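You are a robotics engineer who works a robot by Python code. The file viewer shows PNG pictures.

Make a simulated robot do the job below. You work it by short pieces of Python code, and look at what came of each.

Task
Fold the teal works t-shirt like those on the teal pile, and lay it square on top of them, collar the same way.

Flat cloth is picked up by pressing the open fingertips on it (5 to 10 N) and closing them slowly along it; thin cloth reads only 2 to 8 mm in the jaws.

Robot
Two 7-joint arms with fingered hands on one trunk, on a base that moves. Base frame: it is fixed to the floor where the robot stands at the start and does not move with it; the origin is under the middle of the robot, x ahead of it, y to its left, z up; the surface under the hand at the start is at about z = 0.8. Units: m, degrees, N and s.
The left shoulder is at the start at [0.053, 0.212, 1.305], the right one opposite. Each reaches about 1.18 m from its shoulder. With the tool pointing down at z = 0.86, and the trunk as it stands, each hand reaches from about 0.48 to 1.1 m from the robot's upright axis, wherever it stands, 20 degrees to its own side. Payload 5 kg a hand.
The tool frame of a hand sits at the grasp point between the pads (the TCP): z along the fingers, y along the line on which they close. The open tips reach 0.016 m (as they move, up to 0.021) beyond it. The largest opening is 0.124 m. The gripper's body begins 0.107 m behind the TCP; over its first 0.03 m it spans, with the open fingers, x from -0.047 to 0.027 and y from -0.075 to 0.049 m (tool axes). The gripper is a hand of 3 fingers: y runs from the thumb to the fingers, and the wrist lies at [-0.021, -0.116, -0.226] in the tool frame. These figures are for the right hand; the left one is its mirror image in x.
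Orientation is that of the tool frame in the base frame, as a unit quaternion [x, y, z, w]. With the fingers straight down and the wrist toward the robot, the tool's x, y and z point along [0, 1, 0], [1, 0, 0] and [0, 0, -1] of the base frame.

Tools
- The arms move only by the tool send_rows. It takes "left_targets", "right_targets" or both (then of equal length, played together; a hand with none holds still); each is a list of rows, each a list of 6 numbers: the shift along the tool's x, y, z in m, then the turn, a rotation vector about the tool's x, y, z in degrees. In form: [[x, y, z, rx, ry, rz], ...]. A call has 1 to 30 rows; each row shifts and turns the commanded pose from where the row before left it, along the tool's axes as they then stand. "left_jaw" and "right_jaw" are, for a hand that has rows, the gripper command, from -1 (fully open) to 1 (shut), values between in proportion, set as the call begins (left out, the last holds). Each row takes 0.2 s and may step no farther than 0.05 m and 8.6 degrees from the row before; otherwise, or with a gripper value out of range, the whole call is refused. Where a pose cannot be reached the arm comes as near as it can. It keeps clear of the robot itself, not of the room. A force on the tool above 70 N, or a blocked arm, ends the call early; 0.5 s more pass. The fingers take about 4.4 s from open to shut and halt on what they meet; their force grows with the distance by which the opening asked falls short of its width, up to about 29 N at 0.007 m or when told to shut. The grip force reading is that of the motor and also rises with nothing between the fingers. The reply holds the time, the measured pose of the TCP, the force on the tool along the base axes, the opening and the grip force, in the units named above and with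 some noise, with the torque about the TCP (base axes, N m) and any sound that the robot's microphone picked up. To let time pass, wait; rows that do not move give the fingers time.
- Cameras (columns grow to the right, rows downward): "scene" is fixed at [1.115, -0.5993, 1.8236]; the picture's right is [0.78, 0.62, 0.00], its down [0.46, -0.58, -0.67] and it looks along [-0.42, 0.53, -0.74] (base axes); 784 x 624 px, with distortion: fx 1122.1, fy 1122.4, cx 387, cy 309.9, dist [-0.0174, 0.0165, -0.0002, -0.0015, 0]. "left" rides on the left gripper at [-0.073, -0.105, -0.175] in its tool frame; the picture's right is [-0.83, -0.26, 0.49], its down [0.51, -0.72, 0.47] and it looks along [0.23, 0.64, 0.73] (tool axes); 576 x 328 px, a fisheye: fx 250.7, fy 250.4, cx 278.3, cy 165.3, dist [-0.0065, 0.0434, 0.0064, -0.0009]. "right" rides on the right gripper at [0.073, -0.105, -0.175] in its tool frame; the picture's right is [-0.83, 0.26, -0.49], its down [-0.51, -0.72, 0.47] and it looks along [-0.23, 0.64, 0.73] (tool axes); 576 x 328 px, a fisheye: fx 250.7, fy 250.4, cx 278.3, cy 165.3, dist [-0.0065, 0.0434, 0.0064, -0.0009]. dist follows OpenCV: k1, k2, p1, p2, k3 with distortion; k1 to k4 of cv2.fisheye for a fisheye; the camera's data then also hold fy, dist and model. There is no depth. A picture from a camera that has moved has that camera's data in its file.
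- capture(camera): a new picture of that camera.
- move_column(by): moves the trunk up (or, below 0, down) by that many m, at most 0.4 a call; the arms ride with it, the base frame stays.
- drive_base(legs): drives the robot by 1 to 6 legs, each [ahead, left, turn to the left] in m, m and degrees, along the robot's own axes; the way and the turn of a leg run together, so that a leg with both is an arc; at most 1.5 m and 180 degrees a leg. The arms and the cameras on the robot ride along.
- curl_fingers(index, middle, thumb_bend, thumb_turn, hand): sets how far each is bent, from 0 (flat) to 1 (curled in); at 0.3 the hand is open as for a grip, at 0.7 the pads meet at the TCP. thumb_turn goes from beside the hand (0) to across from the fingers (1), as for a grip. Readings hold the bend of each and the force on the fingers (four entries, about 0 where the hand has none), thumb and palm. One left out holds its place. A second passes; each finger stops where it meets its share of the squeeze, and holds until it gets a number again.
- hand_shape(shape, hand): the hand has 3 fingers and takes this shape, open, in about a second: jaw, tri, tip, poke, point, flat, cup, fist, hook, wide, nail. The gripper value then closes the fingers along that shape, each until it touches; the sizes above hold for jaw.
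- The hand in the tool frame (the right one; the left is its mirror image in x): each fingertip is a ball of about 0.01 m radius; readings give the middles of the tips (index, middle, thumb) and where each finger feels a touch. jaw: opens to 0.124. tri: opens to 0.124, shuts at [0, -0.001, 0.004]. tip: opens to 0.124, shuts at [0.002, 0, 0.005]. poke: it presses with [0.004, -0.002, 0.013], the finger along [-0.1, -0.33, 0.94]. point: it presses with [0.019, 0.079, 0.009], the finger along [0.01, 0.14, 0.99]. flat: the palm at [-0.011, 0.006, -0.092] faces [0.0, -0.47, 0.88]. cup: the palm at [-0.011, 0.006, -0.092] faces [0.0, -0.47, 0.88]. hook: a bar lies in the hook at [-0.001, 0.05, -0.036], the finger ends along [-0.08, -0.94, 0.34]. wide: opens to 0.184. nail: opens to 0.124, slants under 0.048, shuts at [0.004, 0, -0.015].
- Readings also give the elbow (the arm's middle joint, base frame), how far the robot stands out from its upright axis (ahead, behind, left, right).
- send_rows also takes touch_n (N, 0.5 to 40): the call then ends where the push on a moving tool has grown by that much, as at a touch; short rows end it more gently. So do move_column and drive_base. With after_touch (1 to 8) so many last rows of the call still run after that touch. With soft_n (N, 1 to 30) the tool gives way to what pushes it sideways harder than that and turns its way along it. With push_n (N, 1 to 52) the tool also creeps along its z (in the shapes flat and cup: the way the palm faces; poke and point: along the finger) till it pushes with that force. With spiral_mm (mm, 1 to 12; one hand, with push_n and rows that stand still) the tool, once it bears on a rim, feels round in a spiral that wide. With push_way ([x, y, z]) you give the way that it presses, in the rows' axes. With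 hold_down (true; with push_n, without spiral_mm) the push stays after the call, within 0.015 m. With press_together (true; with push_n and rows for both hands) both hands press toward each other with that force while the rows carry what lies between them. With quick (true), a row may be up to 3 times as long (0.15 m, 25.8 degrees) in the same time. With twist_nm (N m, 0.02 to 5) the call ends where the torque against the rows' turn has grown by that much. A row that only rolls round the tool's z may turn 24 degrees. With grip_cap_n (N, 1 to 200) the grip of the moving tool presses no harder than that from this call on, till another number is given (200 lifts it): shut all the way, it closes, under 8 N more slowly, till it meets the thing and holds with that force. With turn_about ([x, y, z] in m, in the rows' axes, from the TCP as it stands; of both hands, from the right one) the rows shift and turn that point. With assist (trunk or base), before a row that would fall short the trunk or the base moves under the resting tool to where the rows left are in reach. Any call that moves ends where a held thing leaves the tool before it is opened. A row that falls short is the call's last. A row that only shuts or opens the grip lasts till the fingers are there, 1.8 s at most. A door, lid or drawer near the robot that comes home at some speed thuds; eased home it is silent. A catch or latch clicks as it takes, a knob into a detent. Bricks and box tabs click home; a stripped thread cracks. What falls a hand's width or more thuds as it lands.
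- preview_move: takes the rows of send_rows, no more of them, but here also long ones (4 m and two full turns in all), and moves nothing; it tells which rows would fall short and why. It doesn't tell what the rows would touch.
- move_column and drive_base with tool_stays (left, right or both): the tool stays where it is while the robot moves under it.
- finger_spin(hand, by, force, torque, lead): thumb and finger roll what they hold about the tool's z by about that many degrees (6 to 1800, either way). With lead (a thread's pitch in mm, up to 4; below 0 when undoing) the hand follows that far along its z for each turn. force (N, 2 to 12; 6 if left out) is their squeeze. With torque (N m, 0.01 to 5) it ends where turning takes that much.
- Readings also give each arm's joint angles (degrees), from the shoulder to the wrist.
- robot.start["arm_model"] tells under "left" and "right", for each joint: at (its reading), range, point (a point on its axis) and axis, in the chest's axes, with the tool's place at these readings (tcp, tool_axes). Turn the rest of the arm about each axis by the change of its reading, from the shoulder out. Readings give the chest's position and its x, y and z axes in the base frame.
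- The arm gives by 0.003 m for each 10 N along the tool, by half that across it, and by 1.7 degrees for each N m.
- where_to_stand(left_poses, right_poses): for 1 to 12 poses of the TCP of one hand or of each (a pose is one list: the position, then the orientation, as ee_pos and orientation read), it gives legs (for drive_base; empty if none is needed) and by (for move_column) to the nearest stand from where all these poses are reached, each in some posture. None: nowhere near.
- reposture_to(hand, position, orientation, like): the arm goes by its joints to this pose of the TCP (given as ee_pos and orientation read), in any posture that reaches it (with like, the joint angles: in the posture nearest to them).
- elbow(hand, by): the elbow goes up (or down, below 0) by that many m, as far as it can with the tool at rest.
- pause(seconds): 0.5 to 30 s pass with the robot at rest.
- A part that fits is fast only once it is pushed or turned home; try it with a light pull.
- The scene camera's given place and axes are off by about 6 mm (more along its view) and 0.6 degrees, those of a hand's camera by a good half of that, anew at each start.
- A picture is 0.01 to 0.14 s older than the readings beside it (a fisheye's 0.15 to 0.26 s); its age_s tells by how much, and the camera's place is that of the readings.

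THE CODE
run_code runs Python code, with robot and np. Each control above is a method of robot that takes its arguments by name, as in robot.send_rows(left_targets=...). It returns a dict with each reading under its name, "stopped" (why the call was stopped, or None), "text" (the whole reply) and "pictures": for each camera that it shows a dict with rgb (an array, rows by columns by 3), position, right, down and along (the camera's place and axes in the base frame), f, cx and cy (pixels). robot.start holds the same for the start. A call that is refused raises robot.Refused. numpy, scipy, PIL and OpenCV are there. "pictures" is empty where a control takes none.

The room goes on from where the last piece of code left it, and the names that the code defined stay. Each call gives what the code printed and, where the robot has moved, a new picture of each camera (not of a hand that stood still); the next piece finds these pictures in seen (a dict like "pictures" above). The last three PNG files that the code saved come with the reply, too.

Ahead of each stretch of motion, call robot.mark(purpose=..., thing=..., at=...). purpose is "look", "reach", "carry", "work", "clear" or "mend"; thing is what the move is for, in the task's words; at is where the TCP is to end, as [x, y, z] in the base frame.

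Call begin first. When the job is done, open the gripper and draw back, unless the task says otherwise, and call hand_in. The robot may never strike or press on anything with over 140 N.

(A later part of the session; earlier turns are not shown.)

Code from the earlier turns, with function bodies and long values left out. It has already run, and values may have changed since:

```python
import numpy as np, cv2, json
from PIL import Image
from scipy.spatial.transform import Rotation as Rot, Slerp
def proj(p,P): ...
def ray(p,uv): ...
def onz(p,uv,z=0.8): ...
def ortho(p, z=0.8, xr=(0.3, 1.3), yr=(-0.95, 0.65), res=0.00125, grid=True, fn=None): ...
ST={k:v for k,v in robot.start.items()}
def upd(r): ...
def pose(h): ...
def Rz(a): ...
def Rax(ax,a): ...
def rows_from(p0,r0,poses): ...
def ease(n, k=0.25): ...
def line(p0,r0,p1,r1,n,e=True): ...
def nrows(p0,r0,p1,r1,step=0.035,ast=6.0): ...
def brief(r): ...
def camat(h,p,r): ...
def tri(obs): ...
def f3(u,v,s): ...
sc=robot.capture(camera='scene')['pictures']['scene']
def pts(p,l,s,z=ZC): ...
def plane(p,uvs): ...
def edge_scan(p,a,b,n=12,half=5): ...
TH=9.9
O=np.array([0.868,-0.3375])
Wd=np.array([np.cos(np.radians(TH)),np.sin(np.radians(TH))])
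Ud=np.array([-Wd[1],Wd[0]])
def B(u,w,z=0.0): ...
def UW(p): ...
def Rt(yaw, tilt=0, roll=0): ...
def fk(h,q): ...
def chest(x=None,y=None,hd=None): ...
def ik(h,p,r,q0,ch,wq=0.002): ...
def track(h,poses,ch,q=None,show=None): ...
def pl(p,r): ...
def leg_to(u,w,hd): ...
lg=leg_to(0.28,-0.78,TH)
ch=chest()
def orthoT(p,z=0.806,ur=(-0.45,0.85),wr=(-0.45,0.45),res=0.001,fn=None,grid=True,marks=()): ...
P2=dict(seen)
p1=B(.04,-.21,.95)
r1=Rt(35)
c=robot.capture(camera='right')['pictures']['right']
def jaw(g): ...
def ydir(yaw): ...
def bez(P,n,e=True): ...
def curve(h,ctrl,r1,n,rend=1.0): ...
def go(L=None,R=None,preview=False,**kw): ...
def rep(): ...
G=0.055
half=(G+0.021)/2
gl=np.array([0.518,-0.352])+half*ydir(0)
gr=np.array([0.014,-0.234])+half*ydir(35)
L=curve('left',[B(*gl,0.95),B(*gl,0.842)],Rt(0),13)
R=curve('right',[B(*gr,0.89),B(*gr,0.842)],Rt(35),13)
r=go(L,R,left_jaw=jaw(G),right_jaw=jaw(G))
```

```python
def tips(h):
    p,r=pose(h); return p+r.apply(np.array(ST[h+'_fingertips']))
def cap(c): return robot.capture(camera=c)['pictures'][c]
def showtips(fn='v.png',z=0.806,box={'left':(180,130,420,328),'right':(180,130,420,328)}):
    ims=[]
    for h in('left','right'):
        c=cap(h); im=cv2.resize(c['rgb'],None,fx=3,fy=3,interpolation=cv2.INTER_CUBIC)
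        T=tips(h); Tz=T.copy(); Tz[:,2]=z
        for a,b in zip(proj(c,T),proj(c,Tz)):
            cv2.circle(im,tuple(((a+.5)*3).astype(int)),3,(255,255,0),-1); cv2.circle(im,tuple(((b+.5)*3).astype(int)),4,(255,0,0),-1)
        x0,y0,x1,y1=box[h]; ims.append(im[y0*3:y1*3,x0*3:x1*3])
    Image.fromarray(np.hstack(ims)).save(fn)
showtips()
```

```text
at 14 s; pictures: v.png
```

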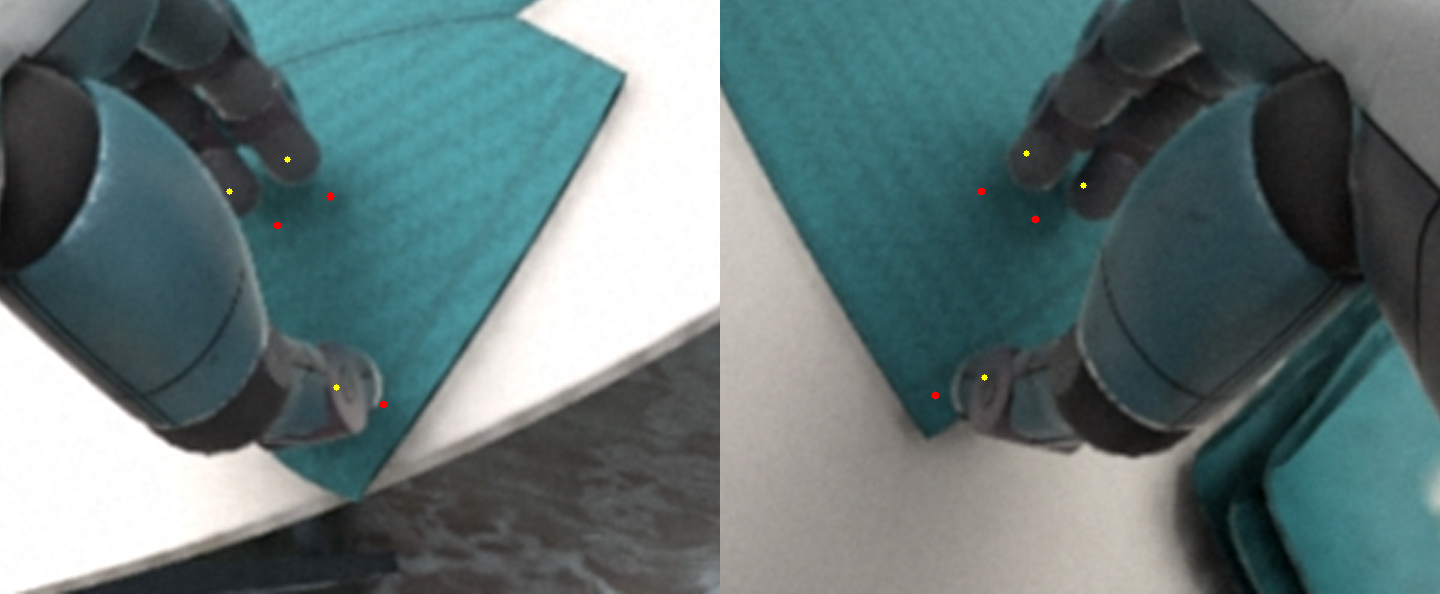

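```python
Z6=[0,0,0,0,0,0]
rows=[[0,0,0.005,0,0,0]]*2+[Z6]*6
r=upd(robot.send_rows(left_targets=rows,right_targets=rows,push_n=7)); rep(); print(r['text'][:400])
```

```text
t 16.1 stopped None
  left uwz [ 0.518  -0.3143] 0.8179 yaw 0.0 F [0.9, -0.9, 7.5] gap 0.0545 gf 0.0 [0.0, 0.0, 0.0, 0.0, 0.0, 0.1] 
     tips [[-0.0076, 0.0368, 0.0057], [0.0148, 0.0373, 0.0055], [0.0001, -0.0374, 0.0035]] q [4.9, 22.8, -3.7, 137.3, 10.8, -82.0, 19.2] elbow [ 0.68 -0.82] 0.8709
  right uwz [ 0.0372 -0.2031] 0.8205 yaw 34.9 F [0.3, 0.0, 7.8] gap 0.0538 gf 0.1 [0.0, 0.0, 0.0, 0.0, 0.1, 0.1] 
     tips [[0.008, 0.0365, 0.0054], [-0.0153, 0.0365, 0.0034], [-0.0005, -0.038, 0.004]] q [38.4, 59.6, -38.5, 118.9, 50.0, -53.1, 11.1] elbow [-0.33 -0.62] 1.066
time_s: 16.1
left_ee_pos: [0.4693, 0.1187, 0.8179]
left_orientation: [0.643, 0.765, 0.0, 0.003]
left_force: [0.9, -0.9, 7.5]
left_mean force: [0.37, -0.47, 2.04]
left_moment: [0.16, 0.03, 0.09]
left_finger_gap: 0.0545
left_finger_force: 0.0
left_shape: jaw
left_bend: [0.52, 0.52, 0.53, 1.0]
left_finger forces: [0.0, 0.0, 0.0, 0.0, 0.0, 0.1]
left_fingertips: [[-0.0076, 0.0368, 0.0057], [0.0148, 0.0
at 16 s; pictures: scene, right, left
```

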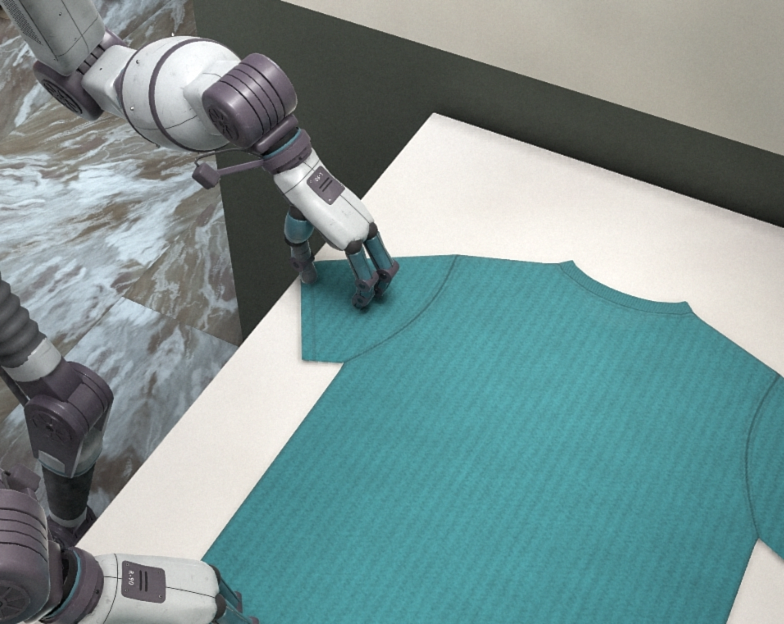

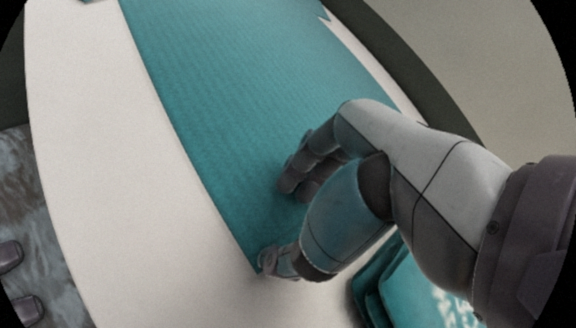

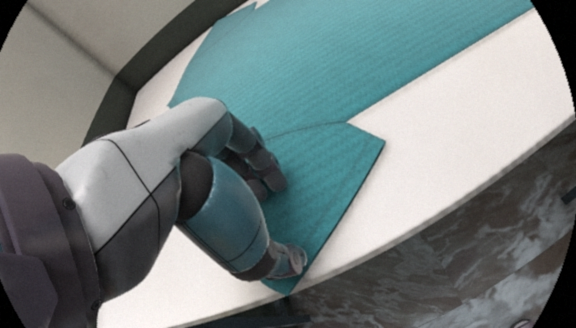

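```python
print(r['text'])
```

```text
time_s: 16.1
left_ee_pos: [0.4693, 0.1187, 0.8179]
left_orientation: [0.643, 0.765, 0.0, 0.003]
left_force: [0.9, -0.9, 7.5]
left_mean force: [0.37, -0.47, 2.04]
left_moment: [0.16, 0.03, 0.09]
left_finger_gap: 0.0545
left_finger_force: 0.0
left_shape: jaw
left_bend: [0.52, 0.52, 0.53, 1.0]
left_finger forces: [0.0, 0.0, 0.0, 0.0, 0.0, 0.1]
left_fingertips: [[-0.0076, 0.0368, 0.0057], [0.0148, 0.0373, 0.0055], [0.0001, -0.0374, 0.0035]]
left_joint angles: [4.9, 22.8, -3.7, 137.3, 10.8, -82.0, 19.2]
left_elbow: [-0.0519, 0.1879, 0.8709]
right_ee_pos: [0.6615, -0.3358, 0.8205]
right_orientation: [0.384, 0.923, 0.003, -0.001]
right_force: [0.3, 0.0, 7.8]
right_mean force: [0.13, -0.08, 3.42]
right_moment: [-0.01, -0.01, 0.02]
right_finger_gap: 0.0538
right_finger_force: 0.1
right_shape: jaw
right_bend: [0.52, 0.52, 0.53, 1.0]
right_finger forces: [0.0, 0.0, 0.0, 0.0, 0.1, 0.1]
right_fingertips: [[0.008, 0.0365, 0.0054], [-0.0153, 0.0365, 0.0034], [-0.0005, -0.038, 0.004]]
right_joint angles: [38.4, 59.6, -38.5, 118.9, 50.0, -53.1, 11.1]
right_elbow: [0.3099, -0.772, 1.066]
left joints allow a turn about the tool's z of: [250.0, -110.0]
right joints allow a turn about the tool's z of: [90.0, -200.0]
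trunk travel left (down, up): [-0.494, 0.07]
robot x, y, heading: [0.0475, -0.1968, 9.7]
stands out: [0.66, 0.26, 0.48, 0.71]
chest position: [0.0795, -0.1898, 1.3133]
chest axes: [[0.9235, 0.1609, -0.3481], [-0.1717, 0.9852, 0.0001], [0.3429, 0.0597, 0.9375]]
at 16 s; pictures: none, as the robot has not moved
```

```python
robot.mark(purpose='work',thing='teal t-shirt, pinch near sleeve and hem corner',at=B(.518,-.29,.82).tolist())
rows=[[0,0.0024,0,0,0,0]]*10+[Z6]*4
r=upd(robot.send_rows(left_targets=rows,right_targets=rows,left_jaw=1,right_jaw=1,push_n=7)); rep()
showtips()
```

```text
t 19.2 stopped None
  left uwz [ 0.5174 -0.29  ] 0.8183 yaw -0.1 F [-0.4, -0.4, 5.4] gap 0.0 gf 28.8 [0.0, 0.0, 0.0, 0.0, 0.0, 0.1] 
     tips [[-0.0108, 0.0059, 0.0056], [0.0153, 0.0047, 0.0045], [0.0007, -0.0103, 0.0042]] q [8.5, 22.5, -4.6, 134.8, 11.0, -83.0, 18.9] elbow [ 0.67 -0.79] 0.865
  right uwz [ 0.0512 -0.1847] 0.8207 yaw 34.9 F [0.0, -0.9, 6.6] gap 0.0 gf 28.8 [0.0, 0.1, 0.1, 0.1, 0.0, 0.0] 
     tips [[0.0077, 0.0052, 0.0054], [-0.0159, 0.0076, 0.0044], [-0.0006, -0.0138, 0.0037]] q [41.0, 56.5, -39.4, 116.9, 49.6, -55.5, 10.6] elbow [-0.32 -0.61] 1.051
at 20 s; pictures: scene, right, left, v.png
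```

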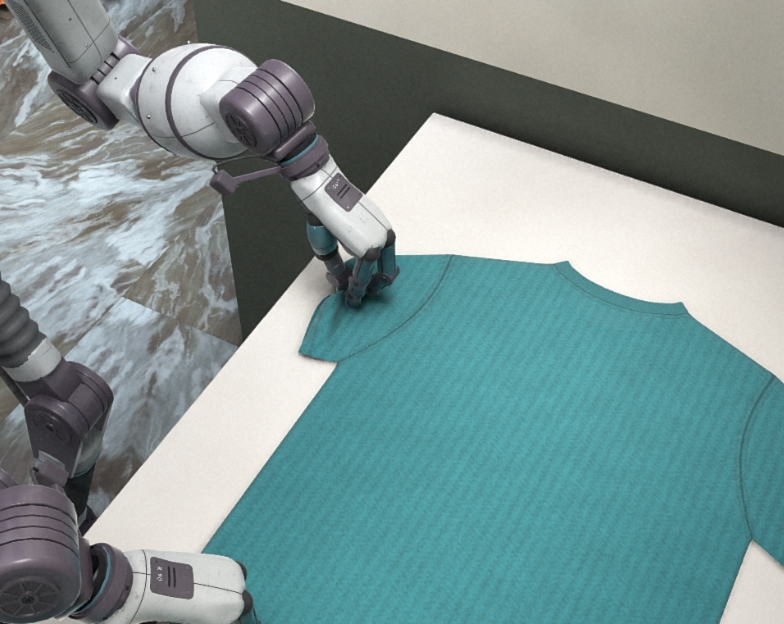

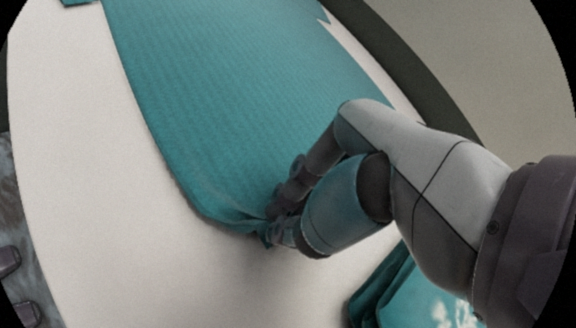

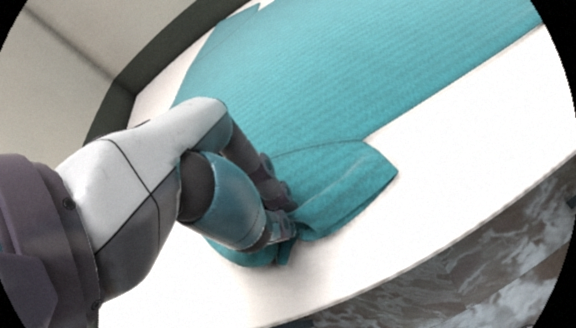

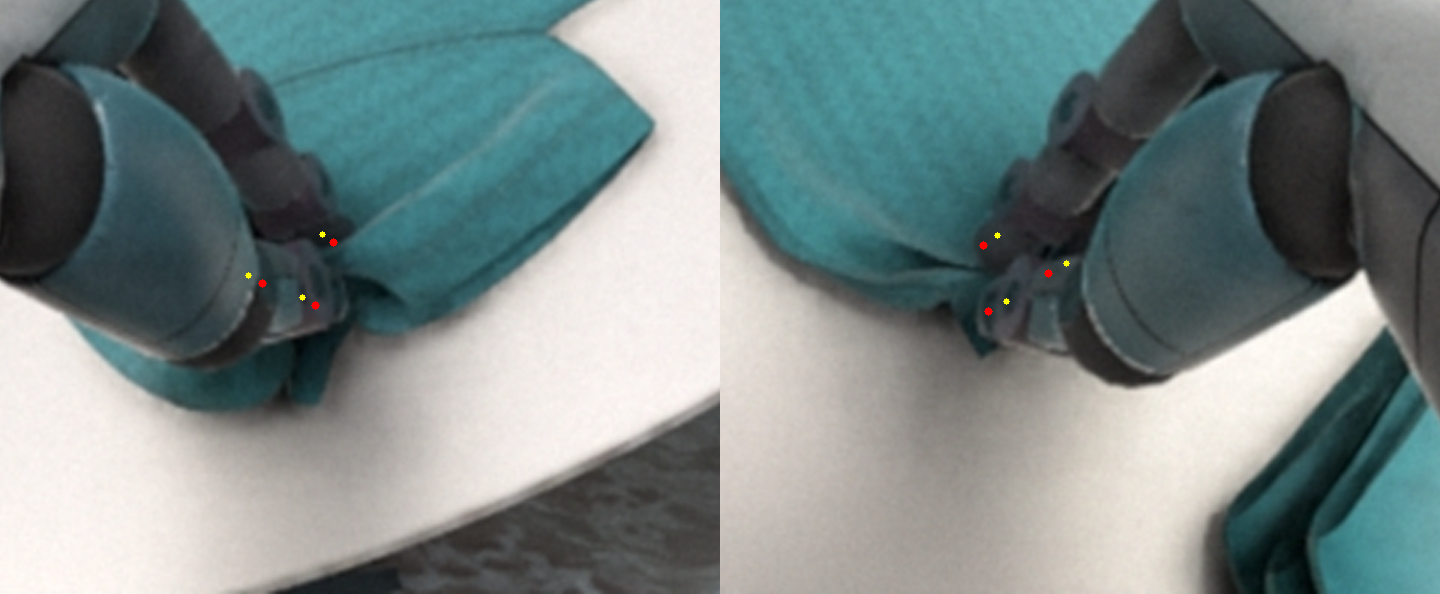

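```python
def arc(a,b,z0,z1,H,y0,y1,ss,t0=0,t1=0):
    a=np.array(a);b=np.array(b)
    return [(B(*(a+(b-a)*s),z0+(z1-z0)*s+H*np.sin(np.pi*s)),Rt(y0+(y1-y0)*s,t0+(t1-t0)*s)) for s in ss]
WC=-0.140
aL=UW(pose('left')[0]); aR=UW(pose('right')[0])
bL=np.array([aL[0],2*WC-aL[1]]); bR=np.array([aR[0],2*WC-aR[1]])
ss=ease(20,0.2)
A_L=arc(aL,bL,0.819,0.828,0.115,0,0,ss); A_R=arc(aR,bR,0.821,0.832,0.045,35,-35,ss)
go(A_L,A_R,preview=True)
robot.mark(purpose='work',thing='teal t-shirt, fold the near side in',at=B(*bL,0.828).tolist())
r=go(A_L[:12],A_R[:12])
```

```text
left_targets 20 max step 0.027 0.2
right_targets 20 max step 0.010 4.1
every row is in reach
left fingertips at the last pose, as now bent (base frame): [[0.797, 0.167, 0.819], [0.791, 0.191, 0.821], [0.779, 0.175, 0.821]]
right fingertips at the last pose, as now bent (base frame): [[0.774, -0.296, 0.824], [0.766, -0.32, 0.824], [0.754, -0.297, 0.824]]
t 23.2 stopped None
  left uwz [ 0.519  -0.1042] 0.9285 yaw -0.1 F [-0.1, 0.0, 0.1] gap 0.0 gf 28.8 [0.1, 0.0, 0.0, 0.0, 0.0, 0.0] 
     tips [[-0.0108, 0.0059, 0.0056], [0.0153, 0.0047, 0.0045], [0.0007, -0.0103, 0.0042]] q [38.8, 20.7, -8.3, 118.1, 16.6, -95.5, 16.5] elbow [ 0.66 -0.56] 0.8909
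  right uwz [ 0.0514 -0.1287] 0.8658 yaw -7.8 F [-0.2, 0.1, 0.1] gap 0.0003 gf 29.1 [0.0, 0.0, 0.0, 0.0, 0.0, 0.0] 
     tips [[0.0109, 0.0051, 0.0047], [-0.0156, 0.0053, 0.0055], [-0.0014, -0.0075, 0.0018]] q [43.4, 43.4, -34.4, 118.8, 21.5, -83.7, 51.1] elbow [-0.24 -0.56] 0.985
at 23 s; pictures: scene, right, left
```

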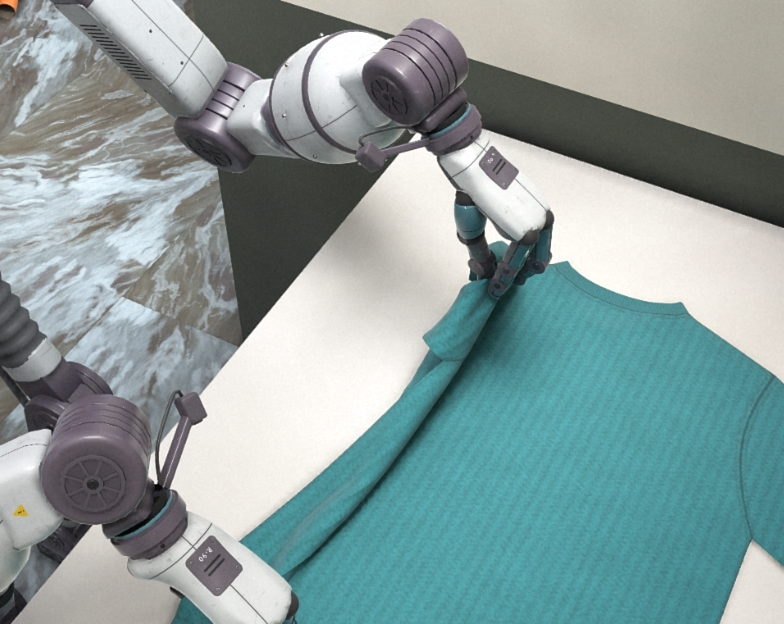

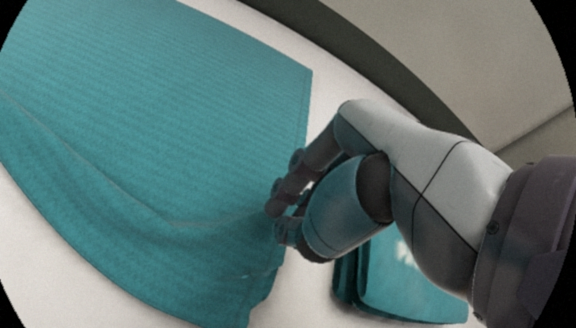

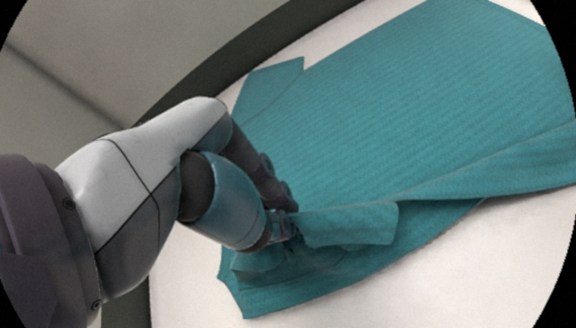

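```python
c={k:cap(k) for k in('left','right','scene')}
Image.fromarray(np.vstack([cv2.resize(c[k]['rgb'],None,fx=2.5,fy=2.5,interpolation=cv2.INTER_CUBIC) for k in('right','left')])).save('v.png')
orthoT(c['right'],ur=(-0.15,0.5),wr=(-0.35,0.3),res=0.0007,fn='o.png')
orthoT(c['scene'],ur=(-0.05,0.8),wr=(-0.4,0.3),res=0.0008,fn='o2.png');
```

```text
at 23 s; pictures: v.png, o.png, o2.png
```

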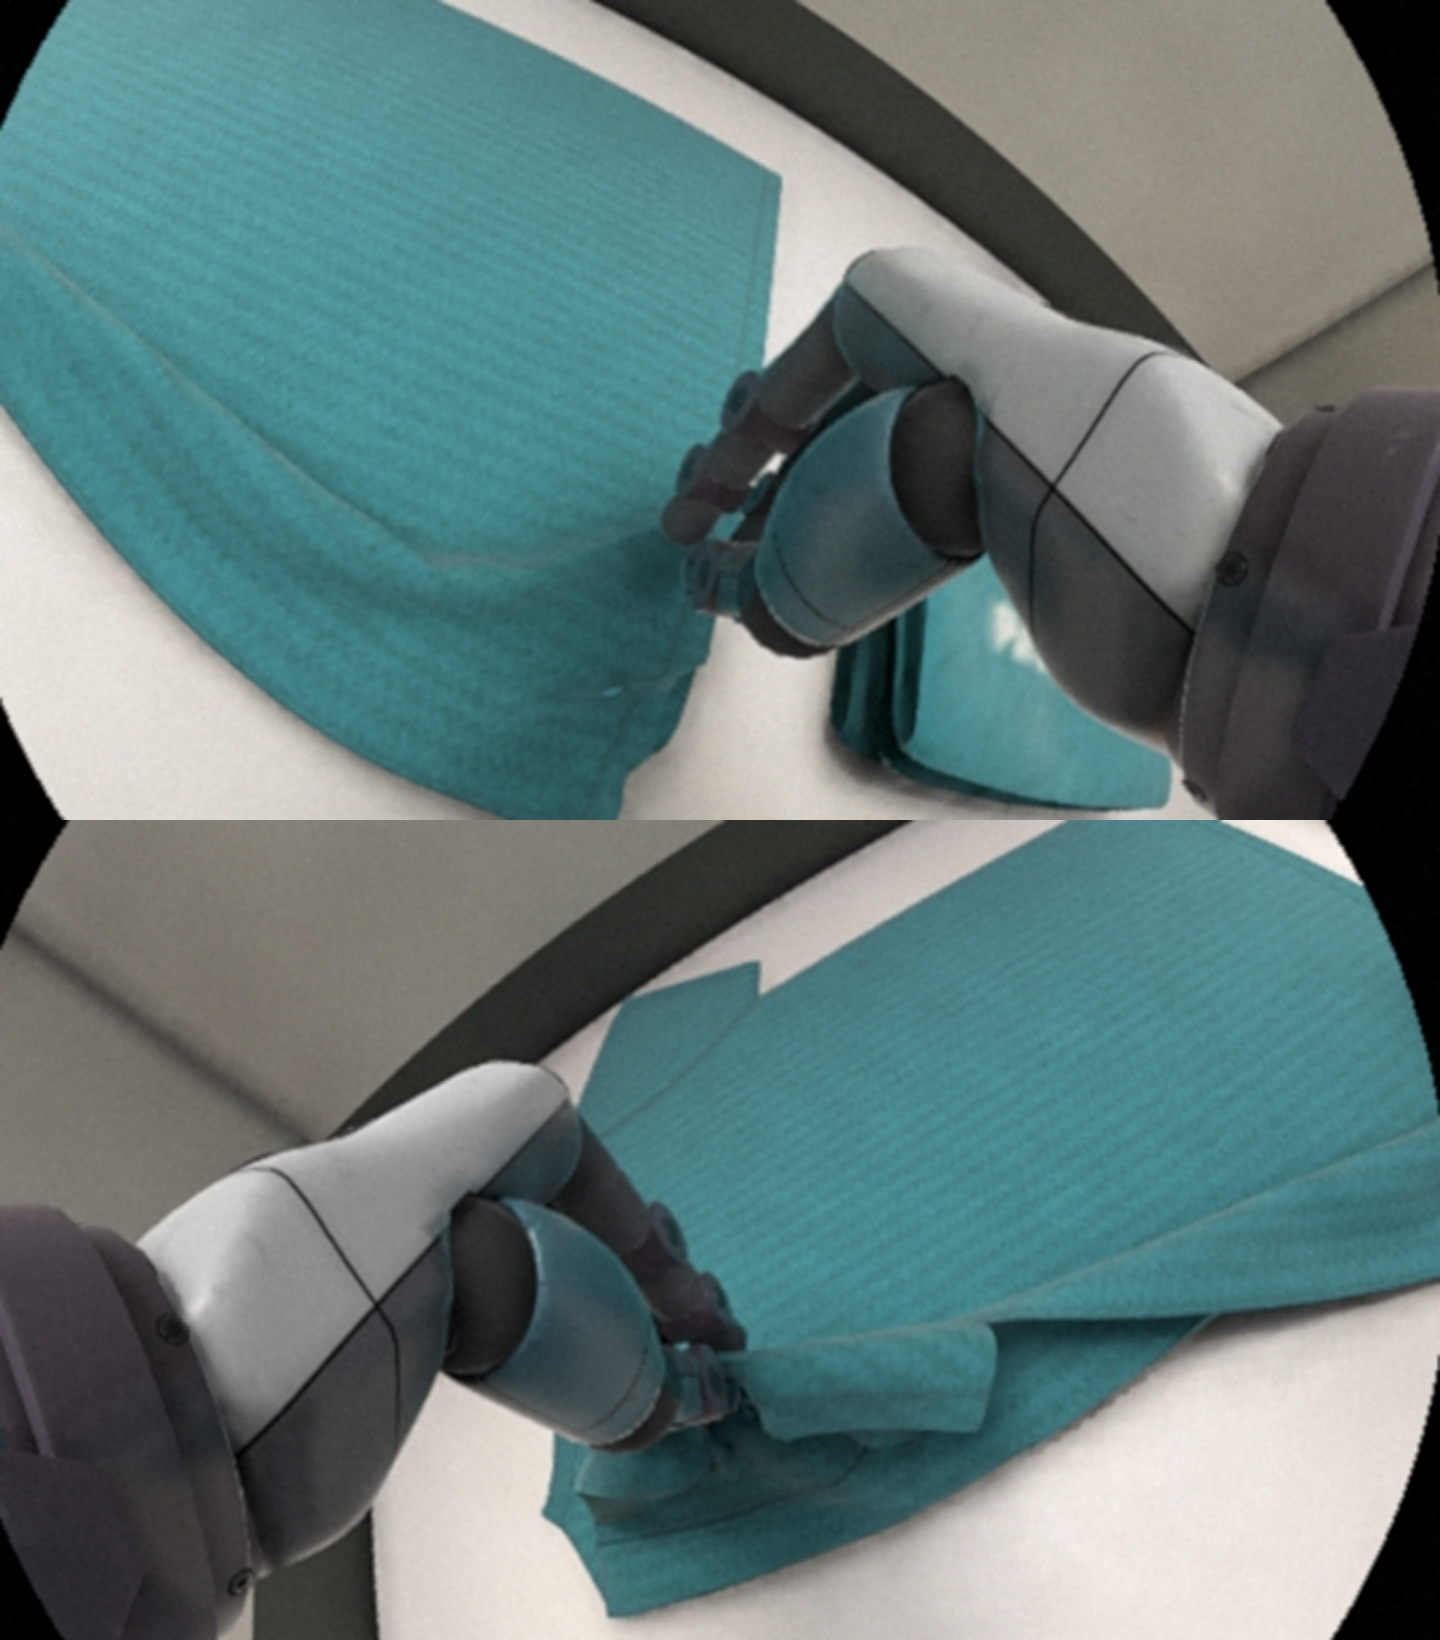

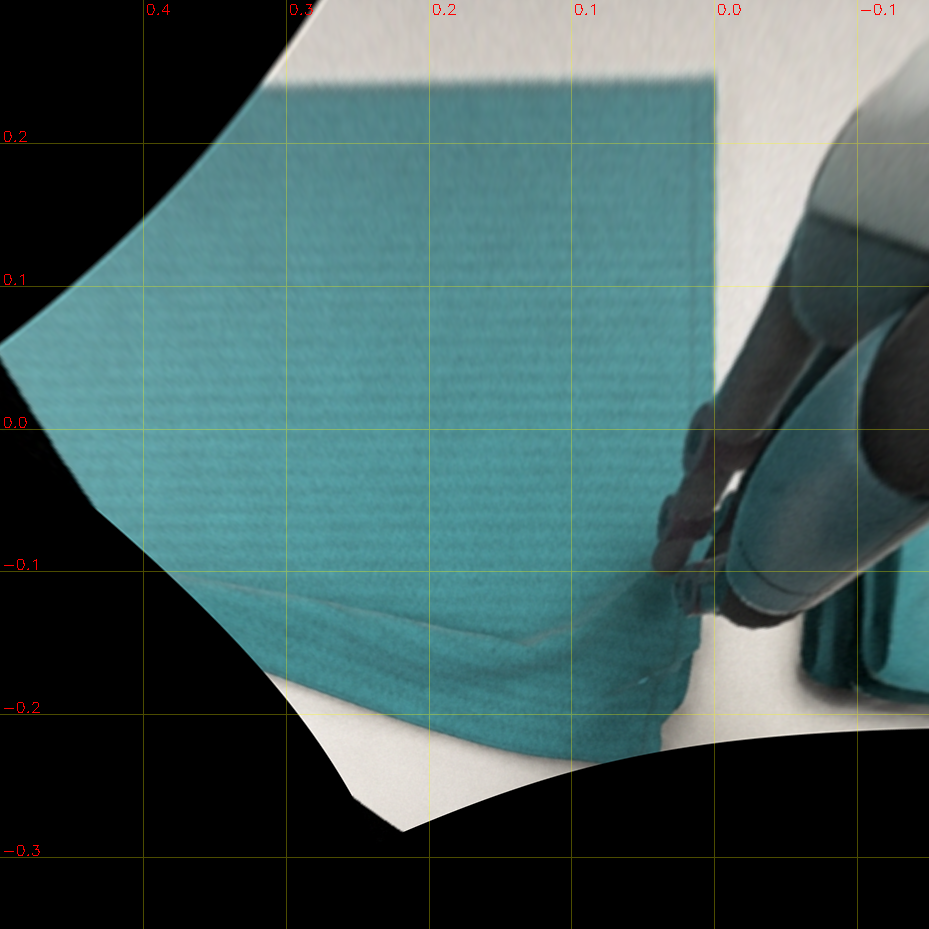

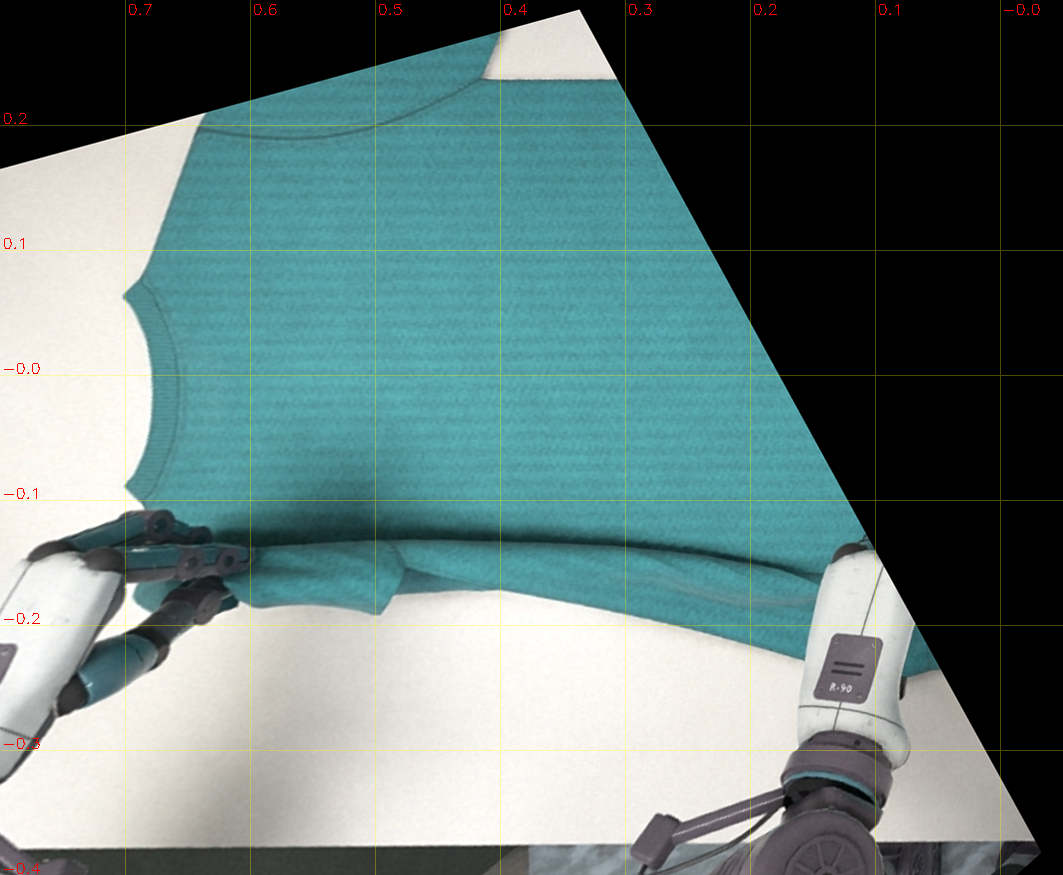

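```python
G=0.068; half=(G+0.021)/2
gr=np.array([0.050,-0.215])+half*ydir(78)
R=curve('right',[B(0.07,-0.18,0.875),B(*gr,0.87),B(*gr,0.85)],Rt(78),14)
go(None,R,preview=True)
robot.mark(purpose='mend',thing='teal t-shirt, near hem corner',at=B(*gr,0.82).tolist())
r=go(None,R,right_jaw=jaw(G))
showtips()
orthoT(cap('right'),ur=(-0.15,0.5),wr=(-0.4,0.2),res=0.0007,fn='o.png',marks=UW(tips('right')));
```

```text
right_targets 14 max step 0.009 7.5
every row is in reach
right fingertips at the last pose, as now bent (base frame): [[0.638, -0.275, 0.845], [0.665, -0.275, 0.845], [0.651, -0.288, 0.849]]
t 26.5 stopped None
  left uwz [ 0.5189 -0.1042] 0.9286 yaw -0.1 F [-0.3, -0.6, -0.1] gap 0.0 gf 28.1 [0.1, 0.0, 0.1, 0.0, 0.1, 0.0] 
     tips [[-0.0108, 0.0059, 0.0056], [0.0153, 0.0047, 0.0045], [0.0007, -0.0103, 0.0042]] q [38.8, 20.7, -8.3, 118.1, 16.6, -95.4, 16.5] elbow [ 0.66 -0.56] 0.8909
  right uwz [ 0.094  -0.2056] 0.8499 yaw 77.8 F [-0.1, 0.2, 0.1] gap 0.0683 gf 0.1 [0.0, 0.1, 0.1, 0.0, 0.0, 0.0] 
     tips [[0.0091, 0.0438, 0.0049], [-0.0146, 0.0426, 0.0051], [0.0002, -0.0447, 0.0033]] q [51.4, 53.8, -44.3, 111.3, 81.6, -64.5, -39.3] elbow [-0.3  -0.55] 1.059
at 27 s; pictures: scene, right, v.png, o.png
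```

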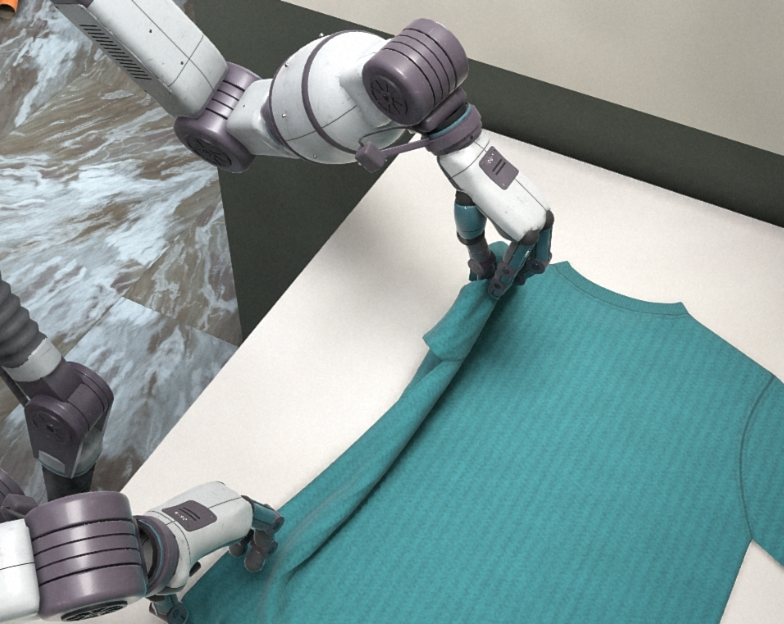

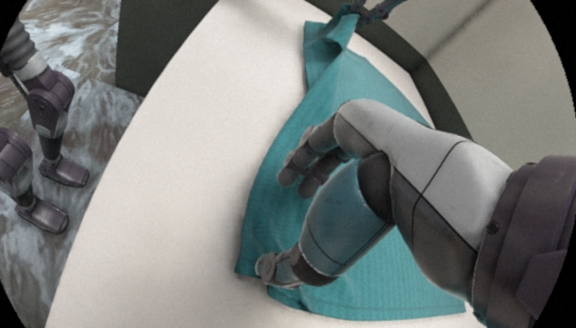

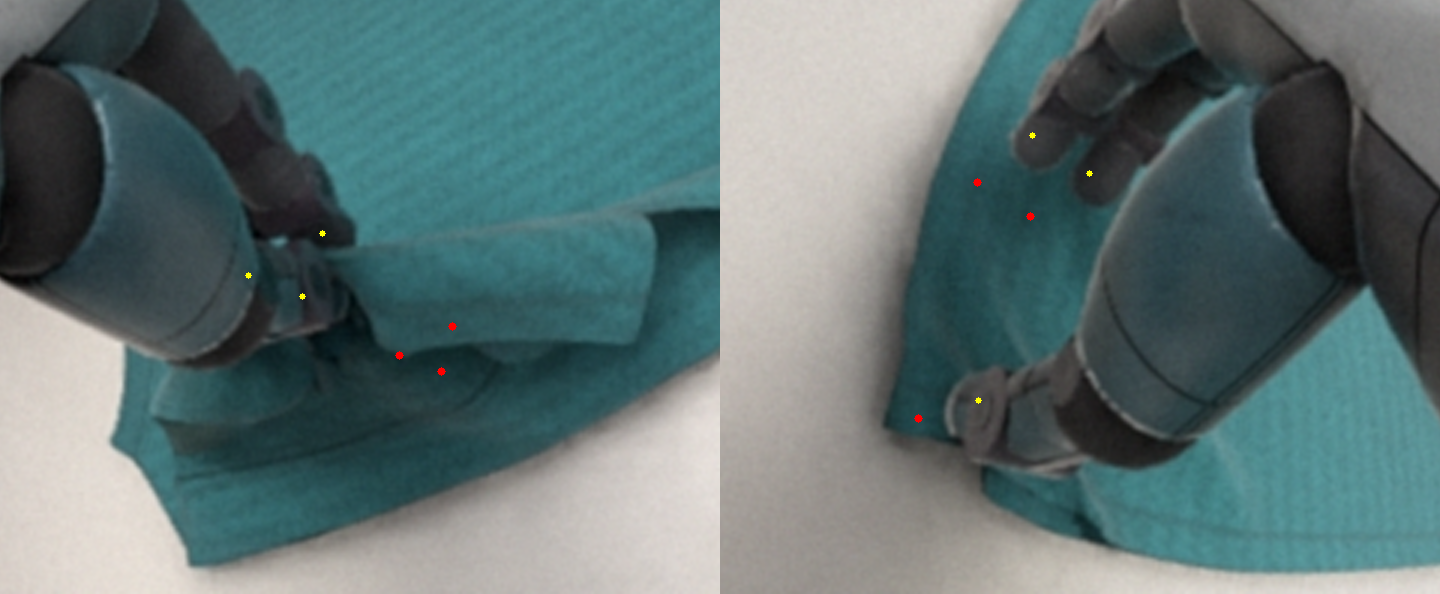

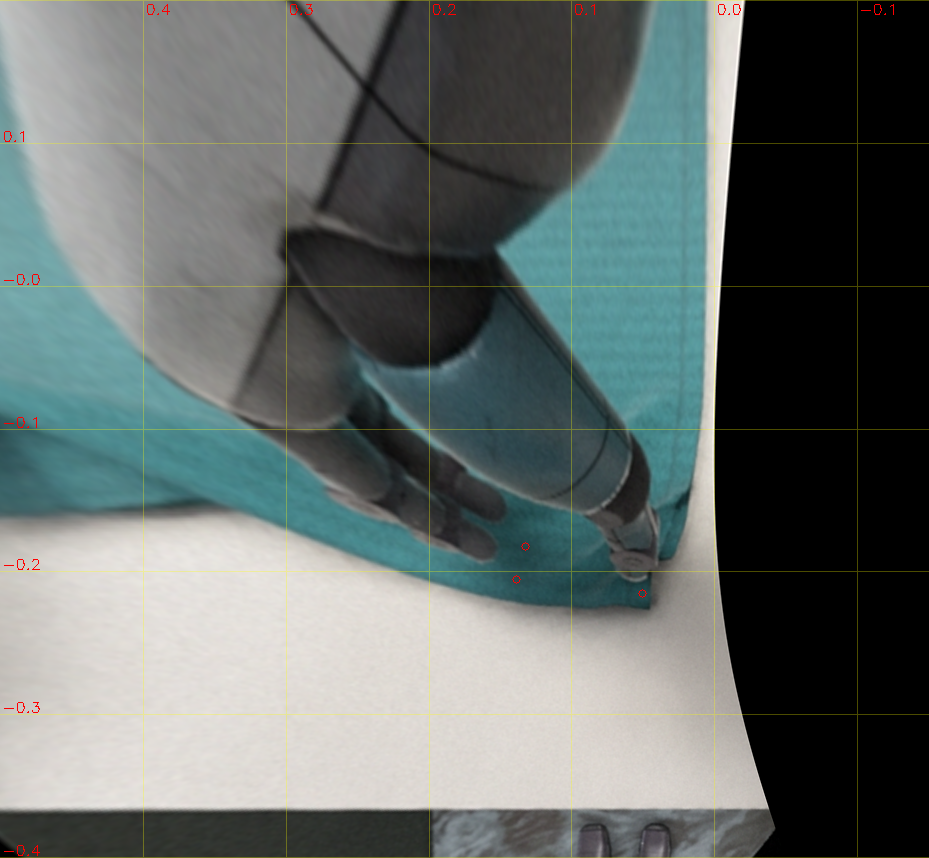

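```python
g=UW(pose('right')[0])+[0.008,0.005]
R=curve('right',[B(*g,0.84),B(*g,0.828)],Rt(78),3)
rows=rows_from(*pose('right'),R)+[Z6]*5
r=upd(robot.send_rows(right_targets=rows,push_n=8)); rep()
if ST['right_force'][2]>4:
    rows=[[0,0.002,0,0,0,0]]*12+[Z6]*4
    r=upd(robot.send_rows(right_targets=rows,right_jaw=1,push_n=8)); rep()
showtips()
```

```text
t 28.6 stopped None
  left uwz [ 0.5191 -0.1048] 0.9284 yaw -0.1 F [-0.1, -0.6, 0.0] gap 0.0 gf 29.1 [0.0, 0.1, 0.1, 0.1, 0.1, 0.1] 
     tips [[-0.0108, 0.0059, 0.0056], [0.0153, 0.0047, 0.0045], [0.0007, -0.0103, 0.0042]] q [38.7, 20.7, -8.3, 118.1, 16.6, -95.4, 16.5] elbow [ 0.66 -0.56] 0.891
  right uwz [ 0.1018 -0.2003] 0.8201 yaw 77.8 F [-0.6, -0.5, 8.9] gap 0.0683 gf 0.2 [0.1, 0.0, 0.0, 0.1, 0.1, 0.0] 
     tips [[0.008, 0.0428, 0.0038], [-0.0154, 0.0434, 0.0053], [0.0003, -0.0445, 0.004]] q [50.5, 51.7, -45.4, 108.7, 79.5, -63.1, -40.7] elbow [-0.29 -0.55] 1.0451
t 32.3 stopped None
  left uwz [ 0.5189 -0.1047] 0.9287 yaw -0.1 F [-0.2, -0.8, 0.0] gap 0.0 gf 28.9 [0.1, 0.0, 0.0, 0.1, 0.0, 0.0] 
     tips [[-0.0097, 0.0049, 0.0064], [0.0153, 0.0047, 0.0045], [0.0007, -0.0103, 0.0042]] q [38.8, 20.7, -8.3, 118.1, 16.6, -95.4, 16.5] elbow [ 0.66 -0.56] 0.891
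  right uwz [ 0.1258 -0.1956] 0.8204 yaw 78.2 F [-0.1, -0.3, 8.0] gap 0.0 gf 29.1 [0.0, 0.0, 0.0, 0.0, 0.0, 0.0] 
     tips [[0.0076, 0.0024, 0.0049], [-0.0144, 0.0053, 0.0041], [-0.0011, -0.0163, 0.0042]] q [51.7, 49.2, -46.5, 108.5, 77.4, -64.0, -38.9] elbow [-0.28 -0.54] 1.035
at 33 s; pictures: scene, right, v.png
```

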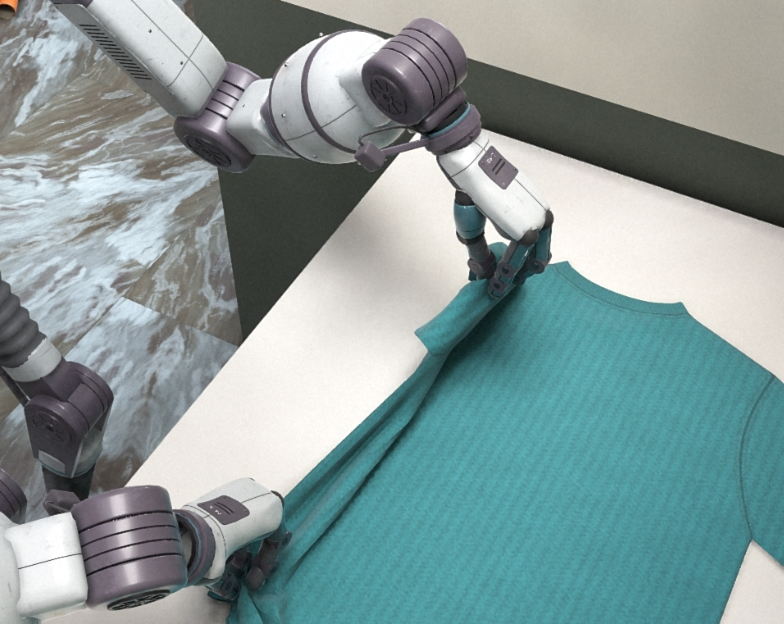

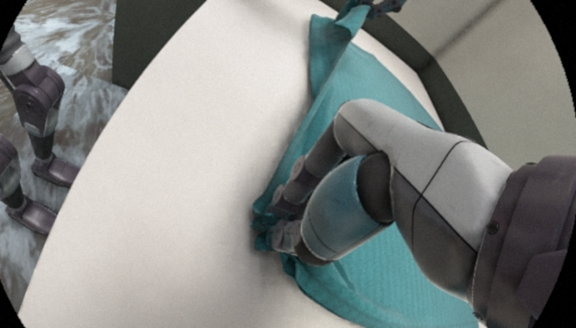

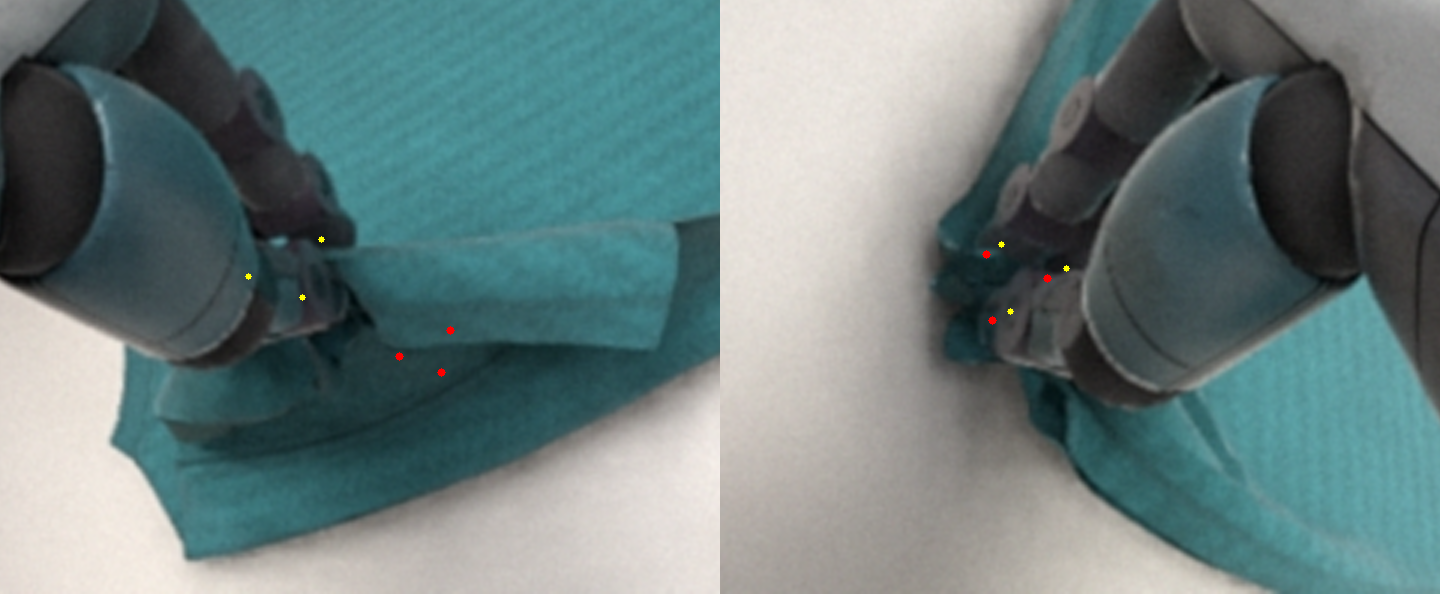

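```python
aR=UW(pose('right')[0]); bR=np.array([0.110,-0.060])
ss=ease(14,0.2)
A_R=arc(aR,bR,0.821,0.832,0.062,78,85,ss)
pL=pose('left')[0]; aL0=np.array([0.519,-0.290]); bL=np.array([0.519,0.012])
s0=(UW(pL)[1]-aL0[1])/(bL[1]-aL0[1])
A_L=arc(aL0,bL,0.819,0.830,0.110,0,0,s0+(1-s0)*ss**1.6)
print([round(float(np.linalg.norm(a[0]-b[0])),3) for a,b in zip(A_L,A_R)])
go(A_L,A_R,preview=True)
robot.mark(purpose='work',thing='teal t-shirt, fold the near side in',at=B(*bR,0.832).tolist())
r=go(A_L[:8],A_R[:8])
c={k:cap(k) for k in('left','right')}
Image.fromarray(np.vstack([cv2.resize(c[k]['rgb'],None,fx=2.2,fy=2.2,interpolation=cv2.INTER_CUBIC) for k in('right','left')])).save('v.png')
```

```text
[0.416, 0.413, 0.409, 0.407, 0.406, 0.406, 0.406, 0.407, 0.408, 0.41, 0.412, 0.413, 0.415, 0.415]
left_targets 14 max step 0.021 0.1
right_targets 14 max step 0.019 0.6
every row is in reach
left fingertips at the last pose, as now bent (base frame): [[0.797, 0.167, 0.824], [0.793, 0.192, 0.826], [0.781, 0.175, 0.826]]
right fingertips at the last pose, as now bent (base frame): [[0.781, -0.239, 0.823], [0.803, -0.235, 0.823], [0.792, -0.257, 0.824]]
t 35.2 stopped None
  left uwz [ 0.5192 -0.0549] 0.8989 yaw 0.3 F [-0.4, -0.6, 0.4] gap 0.0 gf 29.0 [0.0, 0.0, 0.1, 0.0, 0.1, 0.0] 
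     tips [[-0.0095, 0.0065, 0.0062], [0.0153, 0.0047, 0.0045], [0.0007, -0.0103, 0.0042]] q [41.6, 19.4, -9.9, 109.3, 15.2, -89.7, 15.4] elbow [ 0.65 -0.53] 0.8961
  right uwz [ 0.1165 -0.1171] 0.8839 yaw 81.8 F [-0.1, 0.5, -0.1] gap 0.0 gf 29.1 [0.1, 0.0, 0.0, 0.1, 0.0, 0.0] 
     tips [[0.0076, 0.0024, 0.0049], [-0.0144, 0.0043, 0.0051], [-0.0011, -0.0163, 0.0042]] q [61.7, 44.3, -45.1, 98.5, 84.4, -73.3, -45.4] elbow [-0.25 -0.48] 1.052
at 36 s; pictures: scene, right, left, v.png
```

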